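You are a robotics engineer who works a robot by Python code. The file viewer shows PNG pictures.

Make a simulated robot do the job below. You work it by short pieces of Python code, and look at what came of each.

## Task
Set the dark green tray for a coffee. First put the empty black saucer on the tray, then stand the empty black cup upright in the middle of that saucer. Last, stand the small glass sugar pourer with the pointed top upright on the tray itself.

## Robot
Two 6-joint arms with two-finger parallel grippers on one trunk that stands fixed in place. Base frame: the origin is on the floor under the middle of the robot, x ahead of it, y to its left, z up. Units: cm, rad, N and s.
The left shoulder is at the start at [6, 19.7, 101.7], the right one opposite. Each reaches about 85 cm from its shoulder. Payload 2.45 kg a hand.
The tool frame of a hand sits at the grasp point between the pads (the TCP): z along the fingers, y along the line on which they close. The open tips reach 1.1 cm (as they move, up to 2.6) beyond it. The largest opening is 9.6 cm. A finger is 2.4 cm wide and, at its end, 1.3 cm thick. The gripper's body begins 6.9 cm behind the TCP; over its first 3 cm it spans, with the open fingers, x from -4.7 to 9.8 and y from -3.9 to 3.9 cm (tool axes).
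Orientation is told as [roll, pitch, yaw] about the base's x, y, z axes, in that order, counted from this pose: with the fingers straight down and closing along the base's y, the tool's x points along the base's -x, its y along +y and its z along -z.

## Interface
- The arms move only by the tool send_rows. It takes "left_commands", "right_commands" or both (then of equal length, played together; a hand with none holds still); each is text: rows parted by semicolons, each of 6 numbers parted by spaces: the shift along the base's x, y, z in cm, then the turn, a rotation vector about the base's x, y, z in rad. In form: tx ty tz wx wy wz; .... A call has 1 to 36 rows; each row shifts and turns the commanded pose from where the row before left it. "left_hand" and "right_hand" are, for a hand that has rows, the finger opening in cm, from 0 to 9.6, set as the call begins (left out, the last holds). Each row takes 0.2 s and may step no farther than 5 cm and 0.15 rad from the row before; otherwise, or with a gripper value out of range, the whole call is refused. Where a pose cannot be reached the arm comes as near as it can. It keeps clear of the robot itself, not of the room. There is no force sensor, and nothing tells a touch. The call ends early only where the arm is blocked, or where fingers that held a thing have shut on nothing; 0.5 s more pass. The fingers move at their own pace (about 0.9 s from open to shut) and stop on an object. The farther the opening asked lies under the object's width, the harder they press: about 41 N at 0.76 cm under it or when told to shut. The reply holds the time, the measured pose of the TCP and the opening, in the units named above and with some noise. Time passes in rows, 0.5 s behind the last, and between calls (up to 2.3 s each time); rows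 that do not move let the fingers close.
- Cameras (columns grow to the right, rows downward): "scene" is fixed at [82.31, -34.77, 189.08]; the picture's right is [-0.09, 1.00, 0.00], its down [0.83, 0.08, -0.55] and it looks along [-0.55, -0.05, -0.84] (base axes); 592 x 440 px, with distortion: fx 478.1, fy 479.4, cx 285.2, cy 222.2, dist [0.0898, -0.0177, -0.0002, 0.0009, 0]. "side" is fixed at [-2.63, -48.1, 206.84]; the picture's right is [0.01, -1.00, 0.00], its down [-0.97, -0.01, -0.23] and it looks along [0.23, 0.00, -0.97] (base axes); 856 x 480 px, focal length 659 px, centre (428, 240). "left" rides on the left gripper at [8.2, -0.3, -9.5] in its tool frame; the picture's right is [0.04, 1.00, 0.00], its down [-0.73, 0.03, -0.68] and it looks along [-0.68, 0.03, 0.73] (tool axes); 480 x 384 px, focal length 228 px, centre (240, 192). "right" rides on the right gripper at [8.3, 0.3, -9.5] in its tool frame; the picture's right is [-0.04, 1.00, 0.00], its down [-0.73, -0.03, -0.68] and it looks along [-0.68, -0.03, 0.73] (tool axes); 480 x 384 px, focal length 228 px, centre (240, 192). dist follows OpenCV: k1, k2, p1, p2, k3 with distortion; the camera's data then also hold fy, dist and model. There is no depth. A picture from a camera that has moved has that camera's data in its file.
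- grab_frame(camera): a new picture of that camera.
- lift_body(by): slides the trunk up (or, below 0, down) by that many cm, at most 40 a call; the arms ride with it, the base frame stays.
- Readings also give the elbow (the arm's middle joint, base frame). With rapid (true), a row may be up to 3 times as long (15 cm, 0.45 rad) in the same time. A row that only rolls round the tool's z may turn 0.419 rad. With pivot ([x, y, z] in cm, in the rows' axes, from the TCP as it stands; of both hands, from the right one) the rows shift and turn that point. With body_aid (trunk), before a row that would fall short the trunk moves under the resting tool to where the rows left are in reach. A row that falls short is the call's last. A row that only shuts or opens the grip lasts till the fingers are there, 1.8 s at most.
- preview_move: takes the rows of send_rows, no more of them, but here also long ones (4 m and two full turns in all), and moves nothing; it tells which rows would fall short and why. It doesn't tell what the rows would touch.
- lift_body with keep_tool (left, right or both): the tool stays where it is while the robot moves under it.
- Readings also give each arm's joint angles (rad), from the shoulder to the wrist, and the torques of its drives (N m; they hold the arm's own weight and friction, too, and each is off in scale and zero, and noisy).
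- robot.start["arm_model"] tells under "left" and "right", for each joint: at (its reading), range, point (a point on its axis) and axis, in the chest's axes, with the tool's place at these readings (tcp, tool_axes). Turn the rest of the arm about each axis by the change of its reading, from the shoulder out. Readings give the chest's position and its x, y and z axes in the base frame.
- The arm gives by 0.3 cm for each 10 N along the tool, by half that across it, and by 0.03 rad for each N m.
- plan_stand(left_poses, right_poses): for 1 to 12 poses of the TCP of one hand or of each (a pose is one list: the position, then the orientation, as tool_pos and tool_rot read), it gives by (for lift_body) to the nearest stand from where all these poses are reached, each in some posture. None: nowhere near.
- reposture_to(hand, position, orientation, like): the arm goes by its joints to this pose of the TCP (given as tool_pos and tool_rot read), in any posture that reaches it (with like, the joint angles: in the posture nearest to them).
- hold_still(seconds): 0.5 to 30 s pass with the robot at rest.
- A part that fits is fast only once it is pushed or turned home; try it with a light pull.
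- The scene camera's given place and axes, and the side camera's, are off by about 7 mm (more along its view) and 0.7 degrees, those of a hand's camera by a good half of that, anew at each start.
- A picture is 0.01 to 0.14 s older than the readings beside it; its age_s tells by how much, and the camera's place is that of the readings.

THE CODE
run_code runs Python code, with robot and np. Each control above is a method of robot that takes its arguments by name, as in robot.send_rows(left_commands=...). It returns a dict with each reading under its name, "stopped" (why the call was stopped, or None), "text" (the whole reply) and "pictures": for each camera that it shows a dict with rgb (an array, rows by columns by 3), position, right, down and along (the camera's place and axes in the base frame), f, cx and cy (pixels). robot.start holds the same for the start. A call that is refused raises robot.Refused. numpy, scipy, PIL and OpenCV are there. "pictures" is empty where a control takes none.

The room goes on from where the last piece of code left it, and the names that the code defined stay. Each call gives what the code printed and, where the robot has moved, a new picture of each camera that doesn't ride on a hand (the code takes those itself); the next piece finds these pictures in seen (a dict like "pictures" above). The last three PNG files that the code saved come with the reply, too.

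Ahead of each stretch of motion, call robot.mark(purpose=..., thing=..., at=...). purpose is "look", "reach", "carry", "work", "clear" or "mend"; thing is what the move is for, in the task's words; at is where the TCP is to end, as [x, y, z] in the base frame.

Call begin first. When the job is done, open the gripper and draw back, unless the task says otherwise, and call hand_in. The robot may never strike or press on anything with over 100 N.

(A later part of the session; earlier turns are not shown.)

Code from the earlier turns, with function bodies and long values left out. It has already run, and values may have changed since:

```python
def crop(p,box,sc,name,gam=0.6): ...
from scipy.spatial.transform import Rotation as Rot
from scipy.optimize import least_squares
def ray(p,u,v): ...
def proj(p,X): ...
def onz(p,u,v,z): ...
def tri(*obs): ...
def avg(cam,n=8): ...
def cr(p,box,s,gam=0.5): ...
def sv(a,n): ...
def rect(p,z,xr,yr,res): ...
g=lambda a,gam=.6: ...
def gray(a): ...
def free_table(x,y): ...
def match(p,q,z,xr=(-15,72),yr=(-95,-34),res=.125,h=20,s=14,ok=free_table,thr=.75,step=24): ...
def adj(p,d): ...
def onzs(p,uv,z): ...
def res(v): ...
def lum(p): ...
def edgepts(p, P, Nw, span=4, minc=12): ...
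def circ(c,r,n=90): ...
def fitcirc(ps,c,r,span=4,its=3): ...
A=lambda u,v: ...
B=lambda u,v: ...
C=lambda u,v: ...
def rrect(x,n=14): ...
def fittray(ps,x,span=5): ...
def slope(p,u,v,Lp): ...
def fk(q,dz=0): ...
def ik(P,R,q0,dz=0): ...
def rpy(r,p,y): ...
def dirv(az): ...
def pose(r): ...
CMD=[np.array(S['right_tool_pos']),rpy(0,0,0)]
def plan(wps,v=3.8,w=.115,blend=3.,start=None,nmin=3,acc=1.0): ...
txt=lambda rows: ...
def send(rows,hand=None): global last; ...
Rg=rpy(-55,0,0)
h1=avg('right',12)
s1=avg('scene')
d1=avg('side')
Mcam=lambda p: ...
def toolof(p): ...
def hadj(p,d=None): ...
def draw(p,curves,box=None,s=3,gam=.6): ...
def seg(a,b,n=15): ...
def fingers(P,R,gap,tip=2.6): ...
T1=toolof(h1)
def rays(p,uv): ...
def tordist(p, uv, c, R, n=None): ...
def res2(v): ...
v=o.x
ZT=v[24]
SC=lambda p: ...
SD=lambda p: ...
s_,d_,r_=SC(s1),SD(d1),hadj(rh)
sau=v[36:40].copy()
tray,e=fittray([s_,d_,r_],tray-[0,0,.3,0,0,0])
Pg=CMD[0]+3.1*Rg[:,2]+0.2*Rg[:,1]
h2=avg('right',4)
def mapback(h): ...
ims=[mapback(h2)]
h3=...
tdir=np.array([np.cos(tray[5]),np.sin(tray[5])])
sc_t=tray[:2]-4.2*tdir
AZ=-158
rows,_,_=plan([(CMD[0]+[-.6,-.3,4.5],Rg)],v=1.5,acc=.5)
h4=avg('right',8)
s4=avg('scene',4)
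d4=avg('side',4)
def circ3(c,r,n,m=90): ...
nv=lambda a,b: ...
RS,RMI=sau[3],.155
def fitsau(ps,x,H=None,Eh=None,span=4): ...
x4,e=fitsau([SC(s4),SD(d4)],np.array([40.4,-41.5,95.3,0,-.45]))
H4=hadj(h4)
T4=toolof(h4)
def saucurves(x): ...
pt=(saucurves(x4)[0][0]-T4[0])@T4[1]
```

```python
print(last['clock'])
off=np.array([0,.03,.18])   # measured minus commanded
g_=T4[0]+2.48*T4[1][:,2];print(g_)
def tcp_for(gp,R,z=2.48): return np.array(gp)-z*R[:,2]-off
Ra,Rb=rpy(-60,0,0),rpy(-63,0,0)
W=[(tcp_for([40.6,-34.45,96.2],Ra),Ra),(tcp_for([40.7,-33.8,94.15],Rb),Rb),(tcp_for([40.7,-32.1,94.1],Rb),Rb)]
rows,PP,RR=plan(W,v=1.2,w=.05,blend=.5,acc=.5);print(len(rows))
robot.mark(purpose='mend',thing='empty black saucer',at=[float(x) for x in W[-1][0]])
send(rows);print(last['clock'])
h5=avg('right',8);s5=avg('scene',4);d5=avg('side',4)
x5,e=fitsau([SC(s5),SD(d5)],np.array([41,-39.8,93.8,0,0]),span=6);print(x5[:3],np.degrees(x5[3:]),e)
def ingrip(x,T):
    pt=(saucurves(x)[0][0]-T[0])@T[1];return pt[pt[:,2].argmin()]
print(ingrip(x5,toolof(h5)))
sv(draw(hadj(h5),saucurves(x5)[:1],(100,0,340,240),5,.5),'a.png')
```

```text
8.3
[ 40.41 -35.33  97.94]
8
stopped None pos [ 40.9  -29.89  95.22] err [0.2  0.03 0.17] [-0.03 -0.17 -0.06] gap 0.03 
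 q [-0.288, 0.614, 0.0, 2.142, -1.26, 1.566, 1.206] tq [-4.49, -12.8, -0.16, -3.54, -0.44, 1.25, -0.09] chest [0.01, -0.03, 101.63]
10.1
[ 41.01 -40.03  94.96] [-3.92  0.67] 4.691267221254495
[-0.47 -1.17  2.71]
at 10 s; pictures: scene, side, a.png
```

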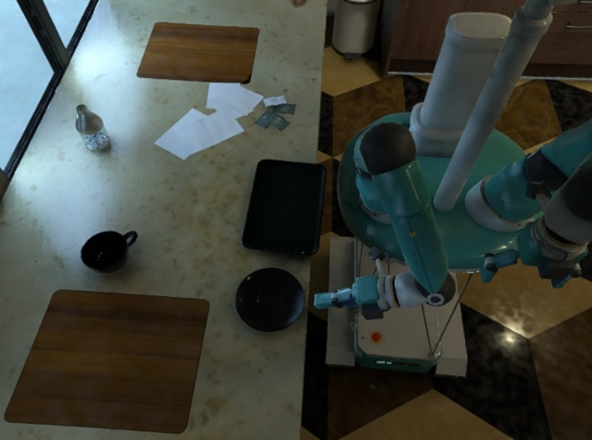

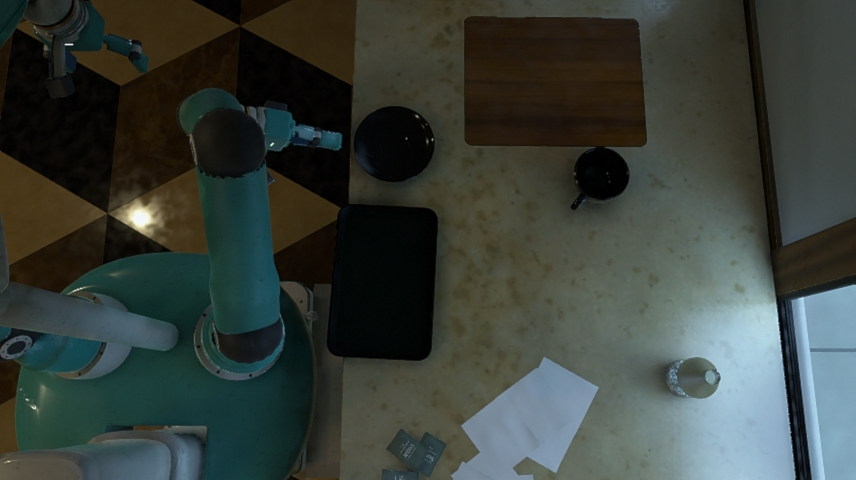

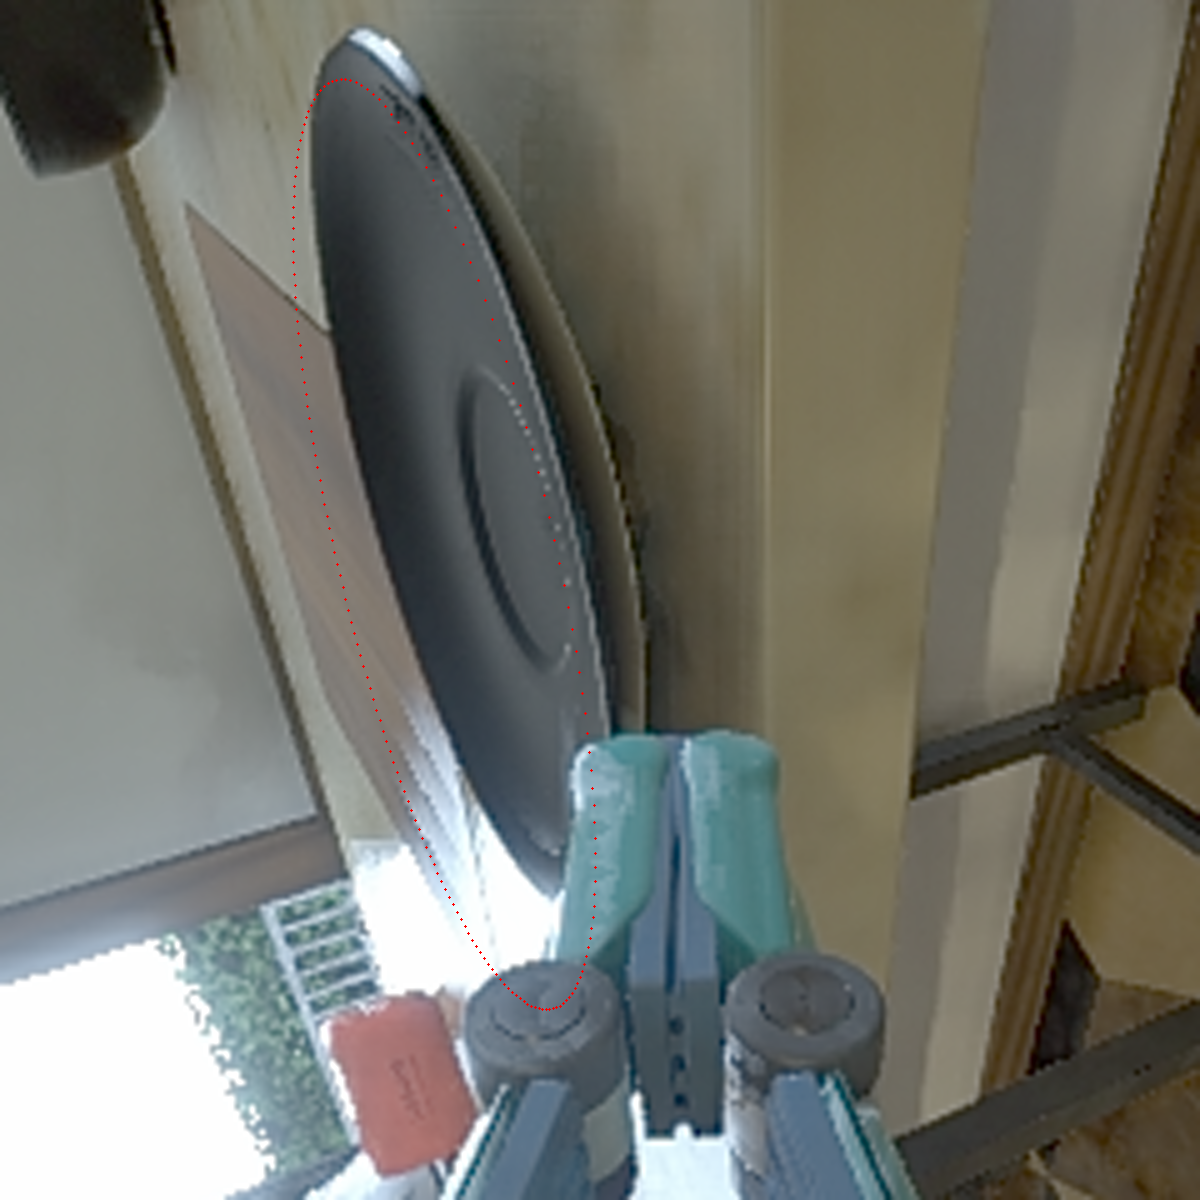

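```python
x5,e=fitsau([SC(s5),SD(d5)],np.array([40.7,-41.9,93.75,0,0]),span=4);print(x5[:3],np.degrees(x5[3:]),e)
T5=toolof(h5);print(ingrip(x5,T5))
print(last['text'])
sv(np.hstack([cr(h,(195,120,285,230),7,.45) for h in (h2,h3,h4)]),'a.png')
H5=hadj(h5)
sv(draw(H5,saucurves(x5),(140,0,290,190),8,.45),'b.png')
```

```text
[ 40.78 -42.01  93.74] [0.01 0.16] 0.1757574307465963
[ 0.01 -1.02  5.01]
clock: 10.1
left_tool_pos: [43.99, -0.05, 117.8]
left_tool_rot: [0.0, 0.0, -0.003]
left_finger_gap: 9.6
left_joint angles: [-0.696, 0.56, 0.0, 1.038, -0.272, 1.765, 0.674]
left_joint torques: [-3.48, -10.4, 0.22, -6.84, 0.09, -0.17, -0.27]
left_elbow: [22.02, 16.23, 131.11]
right_tool_pos: [40.9, -29.89, 95.22]
right_tool_rot: [-1.1, -0.003, -0.001]
right_finger_gap: 0.03
right_joint angles: [-0.288, 0.614, 0.0, 2.142, -1.26, 1.566, 1.206]
right_joint torques: [-4.49, -12.8, -0.16, -3.54, -0.44, 1.25, -0.09]
right_elbow: [27.3, -22.62, 127.64]
right joints allow a turn about the tool's z of: [1.745, -4.189]
trunk travel left (down, up): [-49.2, 9.8]
chest position: [0.01, -0.03, 101.63]
chest axes: [[1.0, -0.0001, -0.0005], [0.0001, 1.0, 0.0], [0.0005, 0.0, 1.0]]
at 10 s; pictures: a.png, b.png
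```

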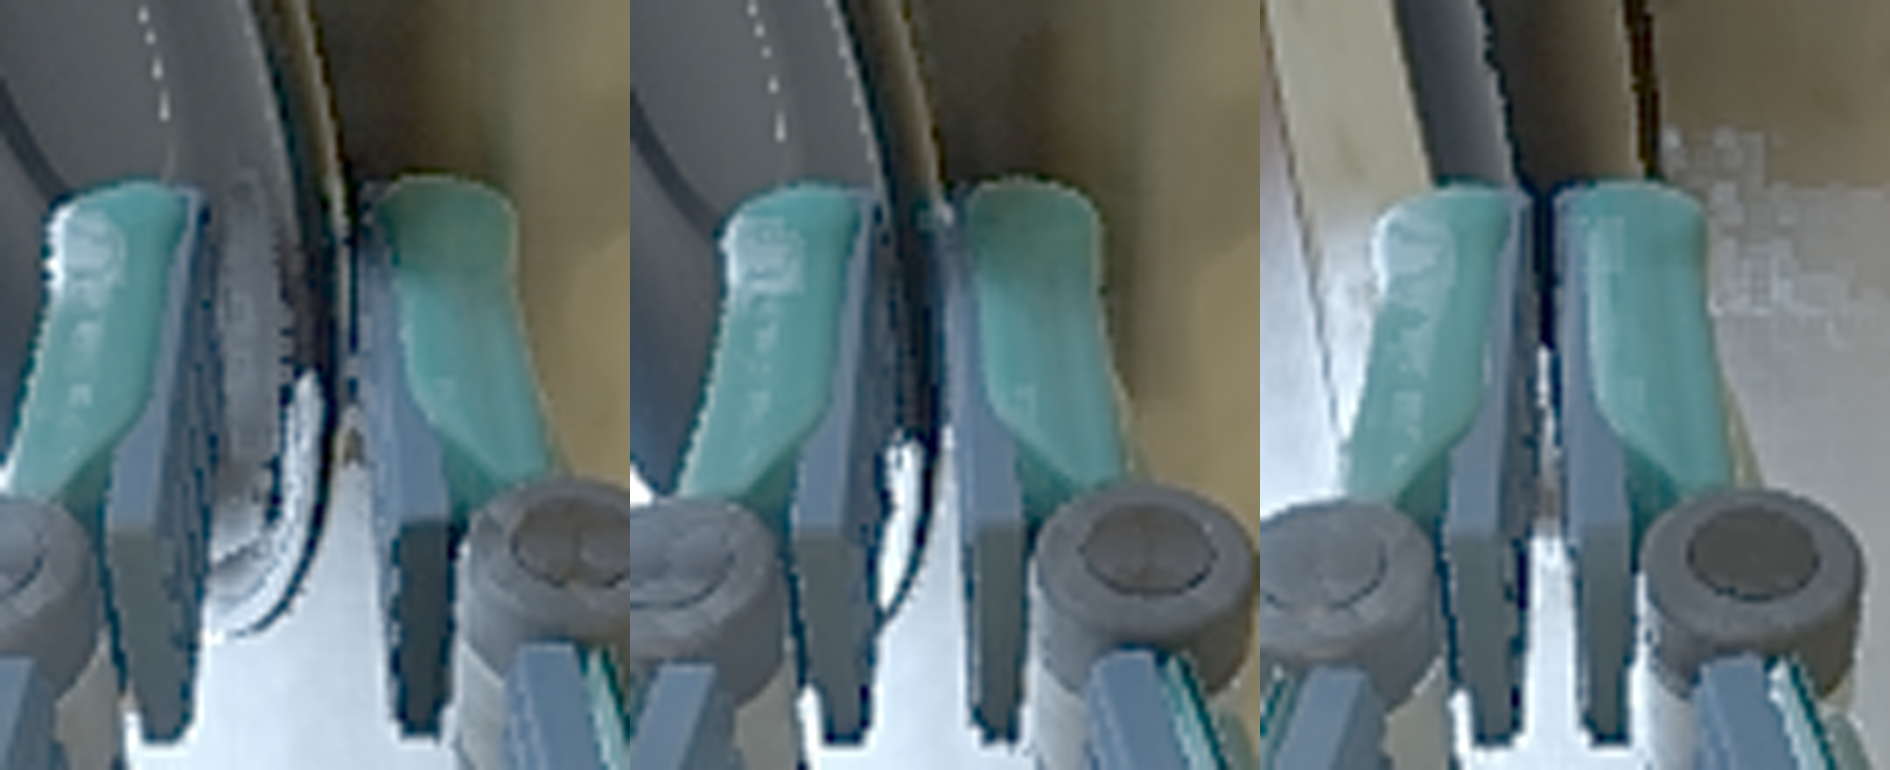

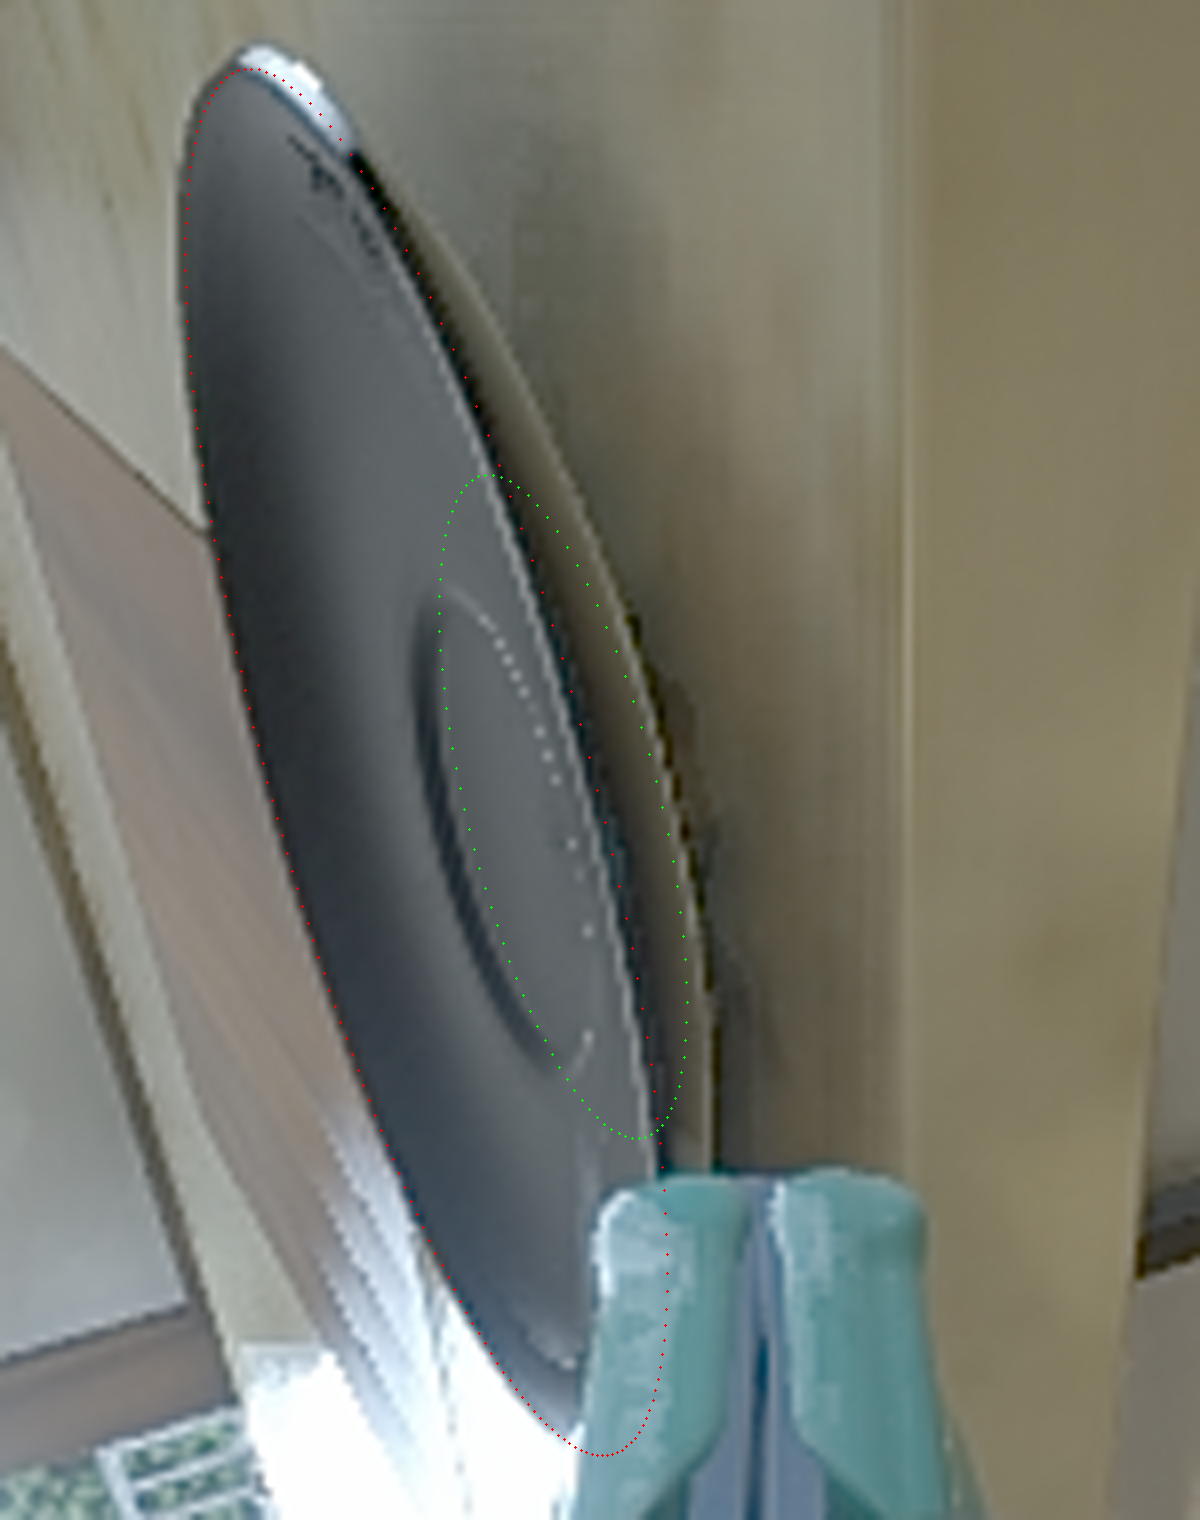

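```python
Eh5=np.array([(262,43),(225,66),(195,110),(181,180),(183,300),(198,450),(222,600),(257,760),(305,920),(365,1080),(440,1240),(510,1360),(560,1418),(300,60),(335,108)])/8+[140,0]
o=least_squares(lambda c:np.r_[(tordist(H5,Eh5,c,RS)-RMI)/.03,(c-x5[:3])/.1],x5[:3]);c5=o.x;print(c5,o.fun.round(1))
rim=c5+[0,RS,0];rt=(rim-T5[0])@T5[1];print('rim in tool',rt)
Rb=CMD[1].copy()
Pin=CMD[0]+Rb@(rt-[0,.28,2.58-.92]);Pmid=CMD[0]+Rb@(rt-[0,.28,4.0])
print('lowest corner',(Pin+(T5[0]-CMD[0])+Rb@[0,1.95,2.58])[2]+.13-ZT)
assert abs(rt-[0,-1.02,5.01]).max()<.4
robot.mark(purpose='mend',thing='empty black saucer',at=[float(x) for x in Pin])
rows,_,_=plan([(Pmid,Rb),(Pin,Rb)],v=1.0,acc=.45,blend=.3);send(rows,1.3);print(last['clock'])
h6=avg('right',4)
send(np.zeros((1,6)),0);print(last['clock'])
h7=avg('right',4)
Pout=CMD[0]+[0,2.9,0.05]
robot.mark(purpose='mend',thing='empty black saucer',at=[float(x) for x in Pout])
rows,_,_=plan([(Pout,Rb)],v=1.2,acc=.55);send(rows);print(last['clock'])
h8=avg('right',8);s8=avg('scene',4);d8=avg('side',4)
x8,e=fitsau([SC(s8),SD(d8)],np.array([40.8,-39.4,93.85,0,0]),span=4);print(x8[:3],np.degrees(x8[3:]),e,ingrip(x8,toolof(h8)))
sv(np.hstack([cr(h,(135,0,285,230),4,.5) for h in (h6,h7,h8)]),'a.png')
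```

```text
[ 40.79 -42.57  93.5 ] [ 0.2 -1.7  0.3  1.1  0.3  0.4  1.4  2.3  1.2 -1.1 -3.8 -3.4 -1.8 -0.4 -3.5  0.1 -5.6 -2.3]
rim in tool [-0.01 -1.08  5.61]
lowest corner -0.1574222839454933
Traceback (most recent call last):
  File "code16", line 8, in <module>
    assert abs(rt-[0,-1.02,5.01]).max()<.4
           ^^^^^^^^^^^^^^^^^^^^^^^^^^^^^^^
AssertionError
at 10 s; pictures: none, as the robot has not moved
```

```python
x1,e=fitsau([SC(s1),SD(d1)],np.r_[sau[:3],0,0]);print(x1)
h5b=avg('right',16);print(toolof(h5b)[0],T5[0],np.degrees(Rot.from_matrix(T5[1]@CMD[1].T).as_rotvec()),h5b['age_s'],abs(h5b['rgb']-h5['rgb']).mean())
def cvs(x): 
    n=nv(*x[3:])
    return [(circ3(x[:3],RS,n,180)[0],(255,0,0)),(circ3(x[:3]-1.25*n,2.6,n,60)[0],(255,0,255)),(seg([30,-33.94,ZT],[70,-33.9,ZT],80),(0,255,0)),(MAT,(255,255,0))]
MAT=np.vstack([seg(onz(d_,470,145.3,ZT+.2),onz(d_,642,146.8,ZT+.2),30),seg(onz(d_,465,140,ZT+.2),onz(d_,464.5,22,ZT+.2),30)])
sv(np.hstack([draw(hadj(h),cvs(x),(120,0,280,200),4,.5) for h,x in((h1,x1),(h2,x1),(h5b,x5))]),'a.png')
sv(np.hstack([draw(SC(s5),cvs(x5)[:2]+[(fingers(*T5,0),(255,255,0))],(230,260,340,340),8),draw(SD(d5),cvs(x5)[:2]+[(fingers(*T5,0),(255,255,0))],(315,103,440,183),8)]),'b.png')
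```

```text
[ 41.   -41.14  93.74  -0.    -0.  ]
[ 40.79 -29.88  95.08] [ 40.79 -29.88  95.08] [-0.06 -0.1  -0.06] 0.035 0.3746993453414352
at 10 s; pictures: a.png, b.png
```

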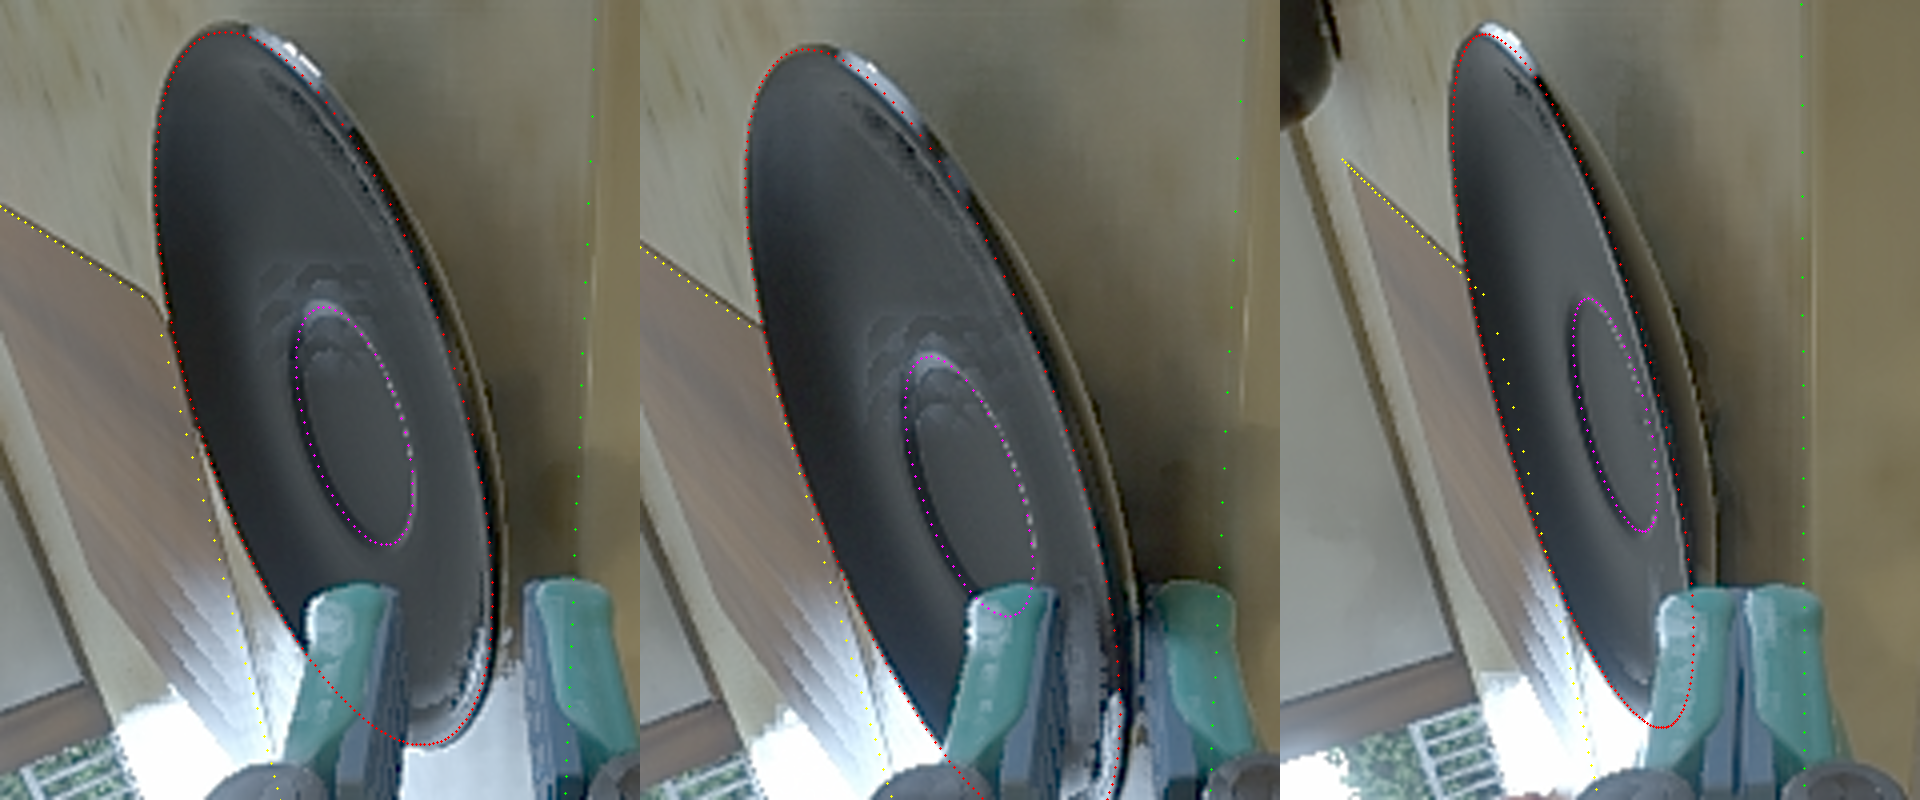

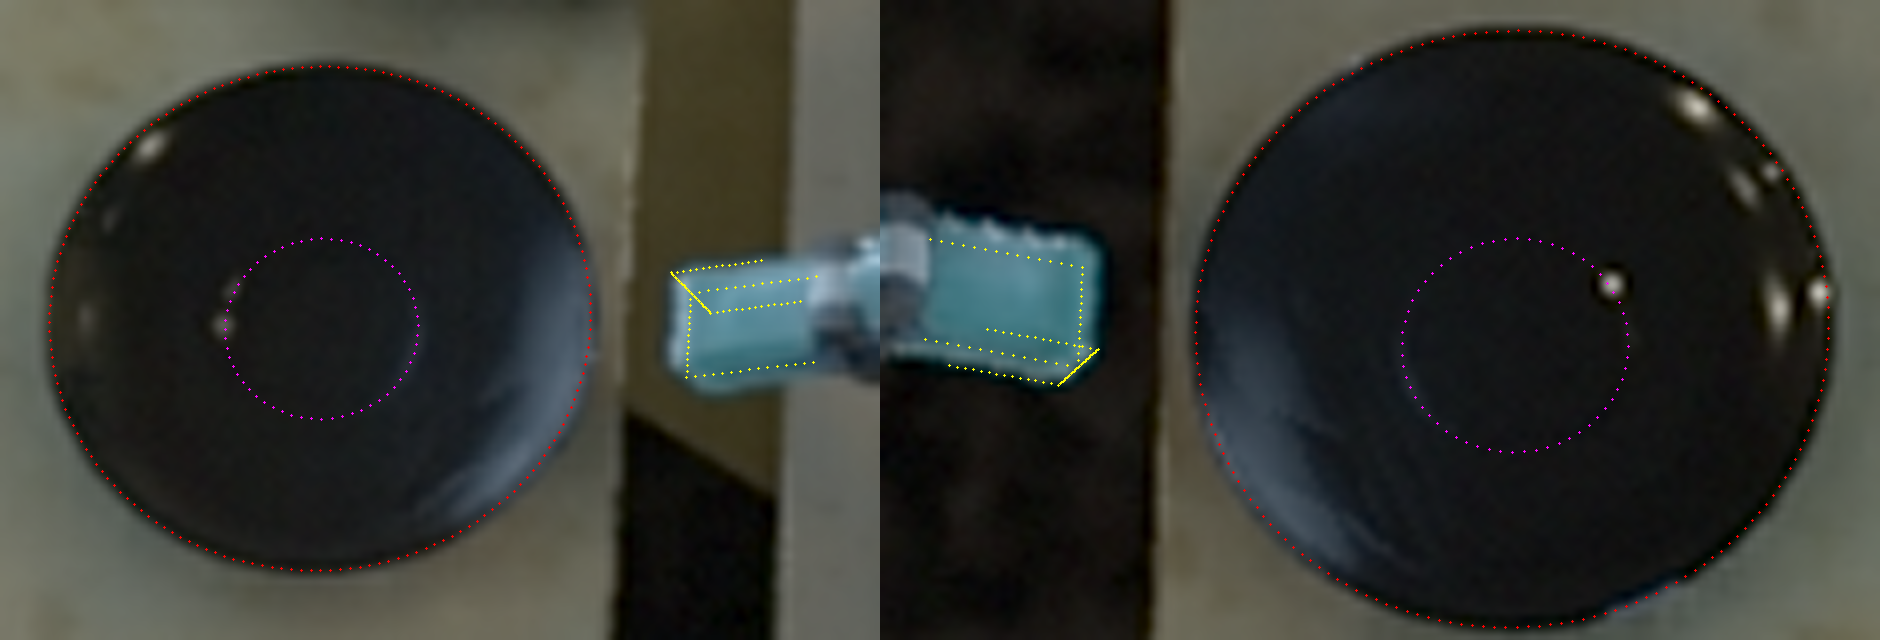

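```python
off=np.array([.05,.05,.1]);rim=np.array([40.78,-34.85,93.72])
Pin=rim-Rb@[0,.28,2.58-.92]-off;Pmid=rim-Rb@[0,.28,4.0]-off
print('lowest corner',(Pin+off+Rb@[0,1.95,2.58])[2]+.13-ZT)
robot.mark(purpose='mend',thing='empty black saucer',at=[float(x) for x in Pin])
rows,_,_=plan([(Pmid,Rb),(Pin,Rb)],v=1.0,acc=.45,blend=.3);send(rows,1.3);print(last['clock'])
h6=avg('right',4)
assert last['stopped'] is None
send(np.zeros((1,6)),0);print(last['clock'])
h7=avg('right',4)
Pout=CMD[0]+[0,2.9,0.05]
robot.mark(purpose='mend',thing='empty black saucer',at=[float(x) for x in Pout])
rows,_,_=plan([(Pout,Rb)],v=1.2,acc=.55);send(rows);print(len(rows),last['clock'])
h8=avg('right',8);s8=avg('scene',4);d8=avg('side',4)
x8,e=fitsau([SC(s8),SD(d8)],np.array([40.8,-39.4,93.85,0,0]),span=4);print(x8[:3],np.degrees(x8[3:]),e,ingrip(x8,toolof(h8)))
sv(np.hstack([cr(h,(135,0,285,230),4,.5) for h in (h6,h7,h8)]),'a.png')
```

```text
lowest corner 0.06597829248222808
stopped None pos [ 40.76 -33.55  94.73] err [ 0.03 -0.    0.11] [-0.03 -0.23 -0.06] gap 1.31 
 q [-0.19, 0.578, 0.0, 2.176, -1.351, 1.531, 1.196] tq [-4.51, -11.98, -0.21, -3.07, -0.55, 1.2, 0.04] chest [0.02, -0.04, 101.63]
11.7
stopped None pos [ 40.68 -33.54  94.81] err [-0.05  0.01  0.19] [ 0.03 -0.23 -0.23] gap 0.53 
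 q [-0.188, 0.576, 0.0, 2.178, -1.349, 1.527, 1.196] tq [-4.45, -12.91, -0.13, -3.76, -0.67, 1.42, -0.07] chest [0.02, -0.04, 101.63]
12.7
stopped None pos [ 40.74 -30.58  94.73] err [0.01 0.07 0.06] [ 0.26 -0.17  0.  ] gap 0.53 
 q [-0.265, 0.613, 0.0, 2.152, -1.279, 1.55, 1.21] tq [-4.45, -12.64, -0.08, -3.68, -0.67, 1.76, -0.06] chest [0.03, -0.04, 101.63]
5 13.9
[ 40.93 -39.19  93.89] [ 1.18 -1.16] 0.16175995135794374 [-0.18 -0.12  1.57]
at 14 s; pictures: scene, side, a.png
```

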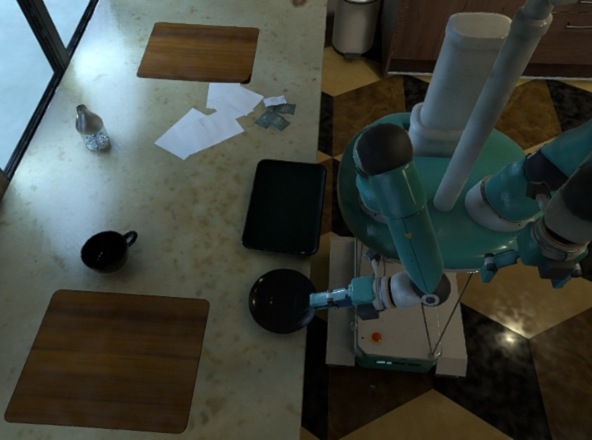

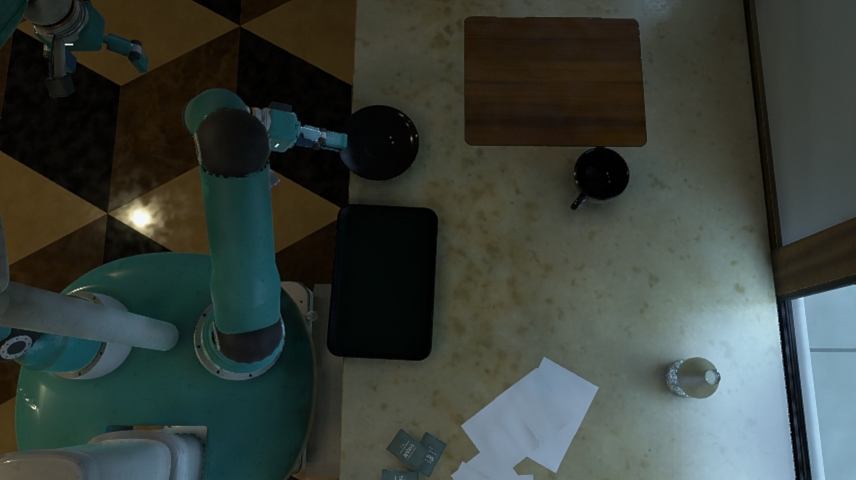

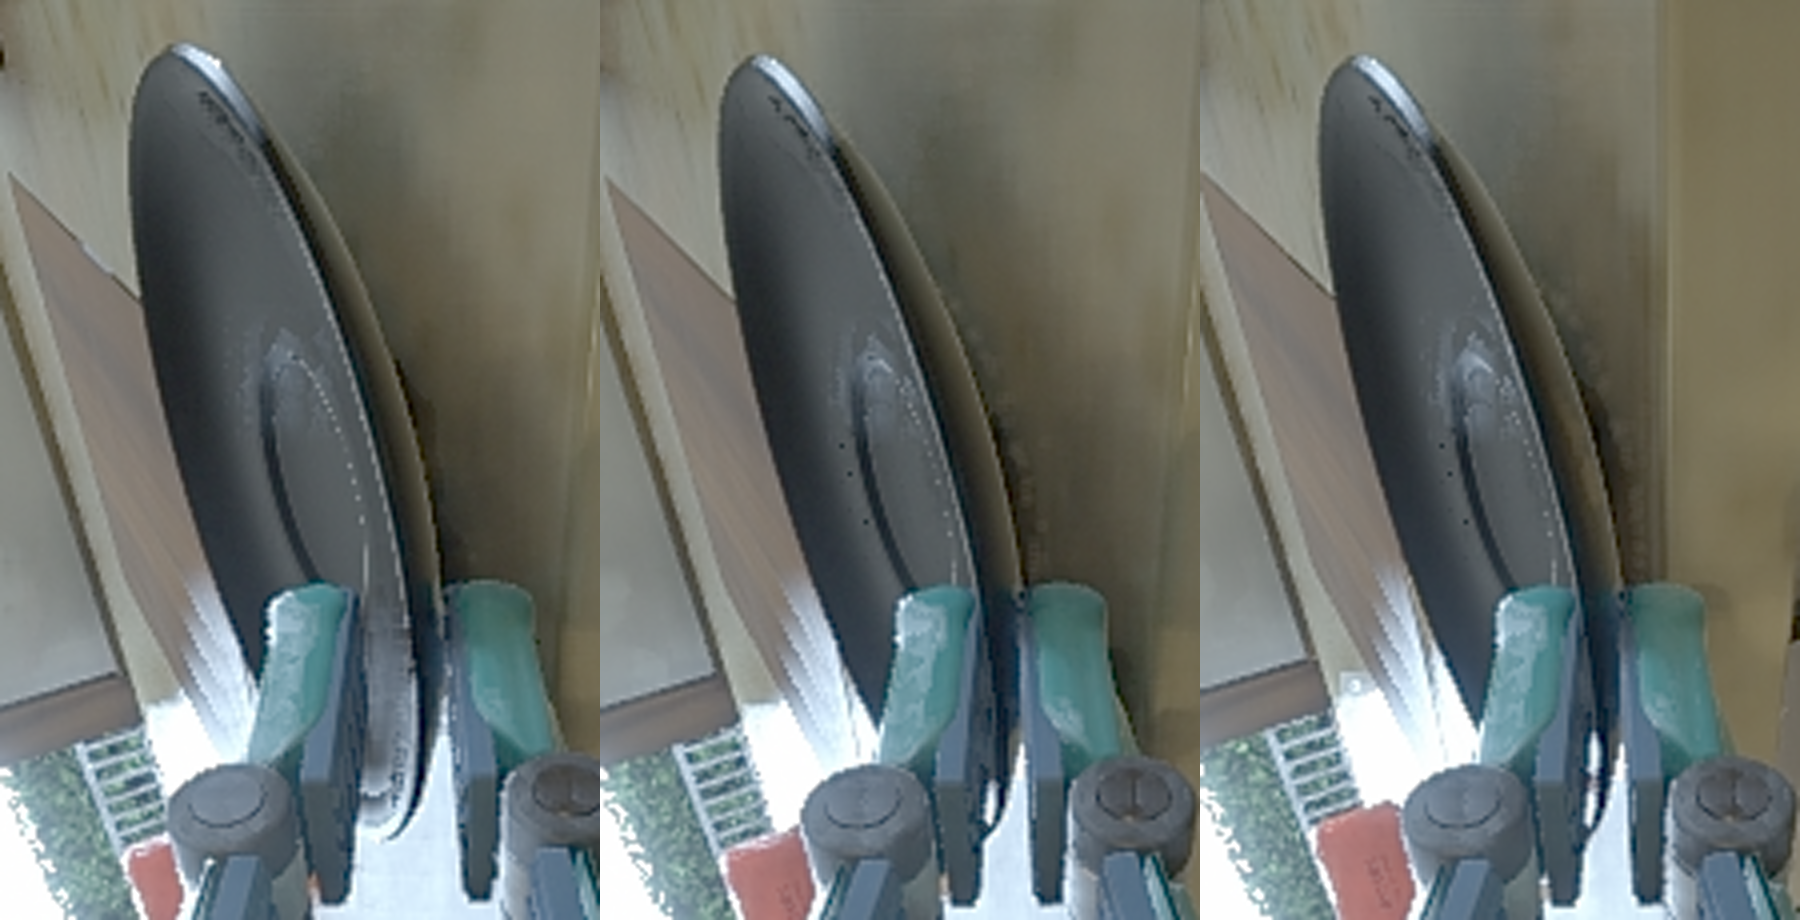

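```python
rim=np.array([40.9,-31.95,93.72])
Pin=rim-Rb@[0,0.0,2.58-2.25]-off
robot.mark(purpose='mend',thing='empty black saucer',at=[float(x) for x in Pin])
send(np.zeros((1,6)),1.7)
rows,_,_=plan([(Pin,Rb)],v=.8,acc=.4);send(rows)
h9=avg('right',4)
assert last['stopped'] is None
send(np.zeros((1,6)),0)
h10=avg('right',4)
robot.mark(purpose='carry',thing='empty black saucer',at=[float(x) for x in np.r_[sc_t,95.]-7.5*dirv(AZ)])
rows,_,_=plan([(CMD[0]+[-.2,-1.2,3.2],Rb)],v=1.2,acc=.45);send(rows)
h11=avg('right',8);s11=avg('scene',4);d11=avg('side',4)
x11,e=fitsau([SC(s11),SD(d11)],np.array([40.7,-40.4,96.6,0,-.05]),span=5);print(x11[:3],np.degrees(x11[3:]),e,ingrip(x11,toolof(h11)),'foot',saucurves(x11)[1][0][:,2].min()-ZT)
sv(np.hstack([cr(h,(135,0,285,230),4,.5) for h in (h9,h10,h11)]),'a.png')
```

```text
stopped None pos [ 40.71 -30.62  94.7 ] err [-0.02  0.03  0.03] [ 0.32 -0.11  0.  ] gap 1.69 
 q [-0.264, 0.613, 0.0, 2.152, -1.279, 1.55, 1.211] tq [-4.41, -11.74, -0.16, -3.53, -0.49, 1.3, 0.0] chest [0.02, -0.03, 101.63]
stopped None pos [ 40.89 -31.73  93.79] err [ 0.04 -0.02  0.02] [ 0.32 -0.11  0.  ] gap 1.69 
 q [-0.227, 0.625, 0.0, 2.157, -1.314, 1.532, 1.225] tq [-4.45, -12.19, -0.15, -3.42, -0.56, 1.26, 0.01] chest [0.02, -0.04, 101.63]
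stopped None pos [ 40.93 -31.68  93.84] err [0.08 0.03 0.07] [ 0.03 -0.23 -0.11] gap 0.5 
 q [-0.227, 0.625, 0.0, 2.159, -1.316, 1.536, 1.229] tq [-4.67, -11.32, -0.19, -3.03, -0.38, 0.81, -0.1] chest [0.01, -0.03, 101.63]
stopped None pos [ 40.65 -32.8   97.09] err [0.   0.11 0.12] [-0.08 -0.17 -0.  ] gap 0.48 
 q [-0.23, 0.531, 0.0, 2.162, -1.312, 1.56, 1.138] tq [-4.18, -12.34, -0.15, -3.95, -0.81, 1.7, -0.05] chest [0.01, -0.04, 101.63]
[ 40.76 -40.27  96.81] [ 0.81 -0.92] 0.2223962552868744 [ 0.03 -0.17  0.15] foot 3.007181894382825
at 18 s; pictures: scene, side, a.png
```

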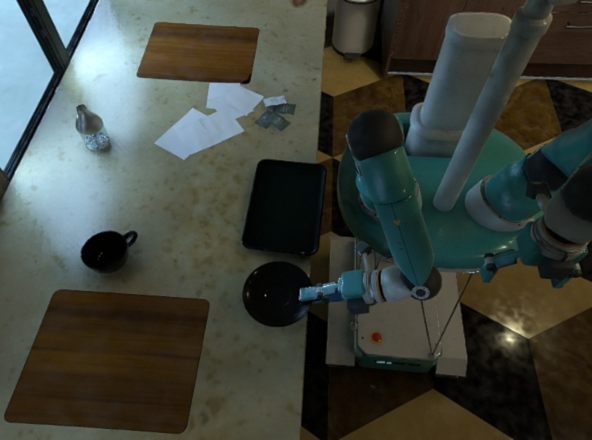

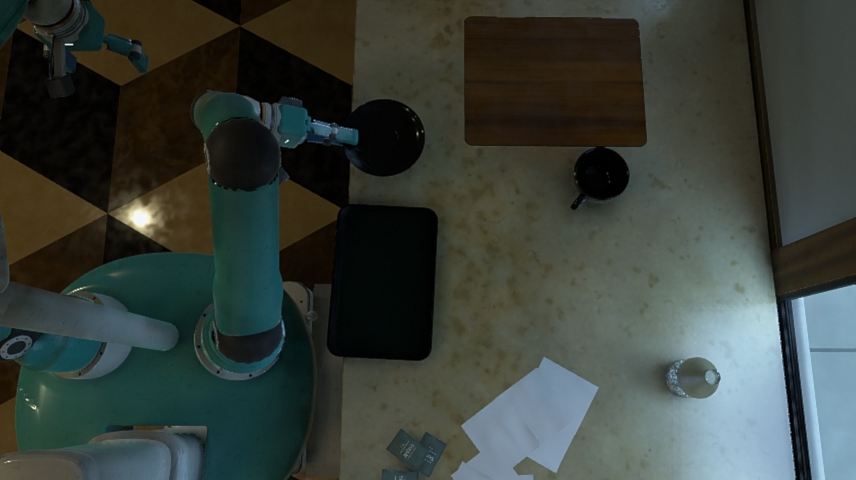

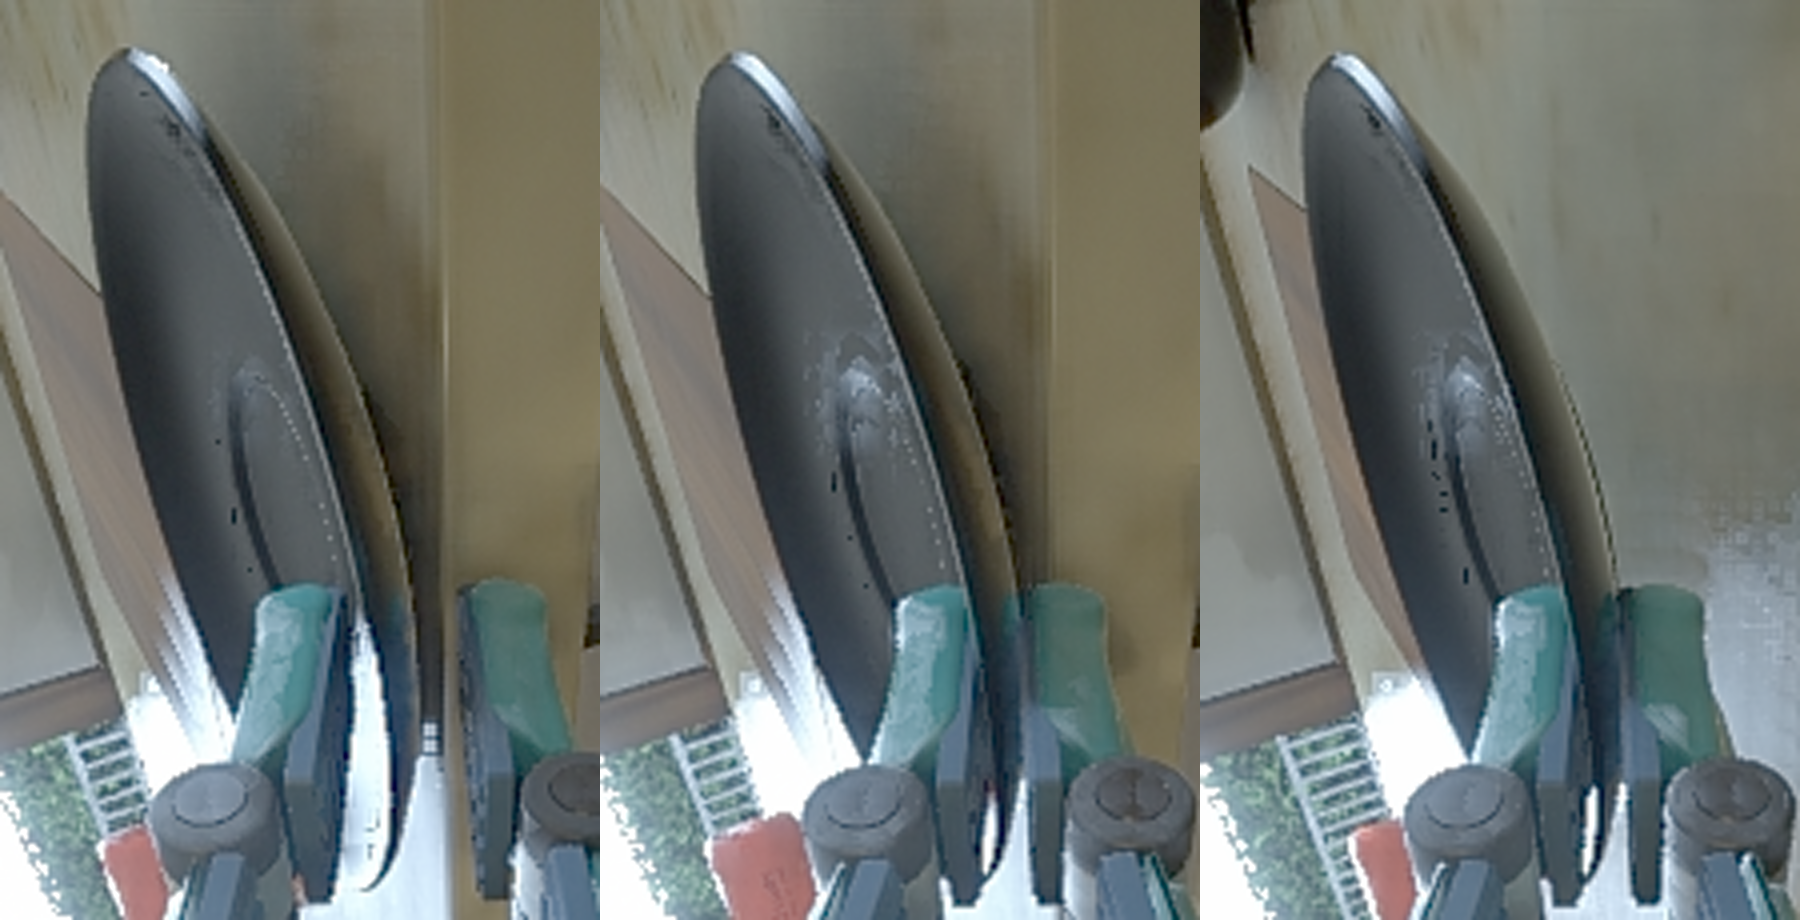

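```python
T11=(CMD[0]+[.02,.07,.1],toolof(h11)[1])
c_t=T11[1].T@(x11[:3]-T11[0]);n_t=T11[1].T@nv(*x11[3:]);print(c_t,n_t)
sc_t=tray[:2]-4.6*tdir
Rp=rpy(-58.5,0,AZ+90)
def tcp_s(c,R): return np.array(c)-R@c_t-off
W=[]
for f,z in((.15,97.6),(.4,97.9),(.65,97.9),(.9,97.5),(1,96.2)):
    R=rpy(-63+4.5*f,0,(AZ+90)*f);W.append((tcp_s(np.r_[x11[:2]*(1-f)+sc_t*f,z],R),R))
rows,PP,RR=plan(W,v=2.6,w=.1,blend=1.2,acc=.6)
pv=robot.preview_move(right_commands=txt(rows))['text'];print(len(rows),pv,W[-1][0])
assert 'every row is in reach' in pv
robot.mark(purpose='carry',thing='empty black saucer',at=[float(x) for x in W[-1][0]-[0,0,1.8]])
send(rows)
h12=avg('right',12);s12=avg('scene',8);d12=avg('side',8);T12=toolof(h12)
sv(cr(h12,(0,0,480,384),3,.5),'a.png')
def held(T):
    n=T[1]@n_t;return np.r_[T[0]+T[1]@c_t,np.arctan(n[0]/n[2]),np.arctan(n[1]/n[2])]
cv=saucurves(held(T12))[:1]+[(rrect(tray)[0],(0,255,0))]
sv(np.hstack([draw(SC(s12),cv,(220,140,360,310),6,.45),draw(SD(d12),cv,(310,195,450,365),6,.45)]),'b.png')
```

```text
[-0.09 -3.14  6.75] [-0.01 -0.9  -0.44]
17 every row is in reach [ 17.84 -37.66  96.95]
stopped None pos [ 17.76 -37.58  96.98] err [-0.08  0.08  0.03] [-0.04  0.11  0.05] gap 0.48 
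 q [0.258, 0.234, 0.0, 2.307, -0.733, 1.62, 1.503] tq [-3.12, -8.97, -0.19, -3.05, -0.14, 1.89, -0.04] chest [0.02, -0.05, 101.63]
at 22 s; pictures: scene, side, a.png, b.png
```

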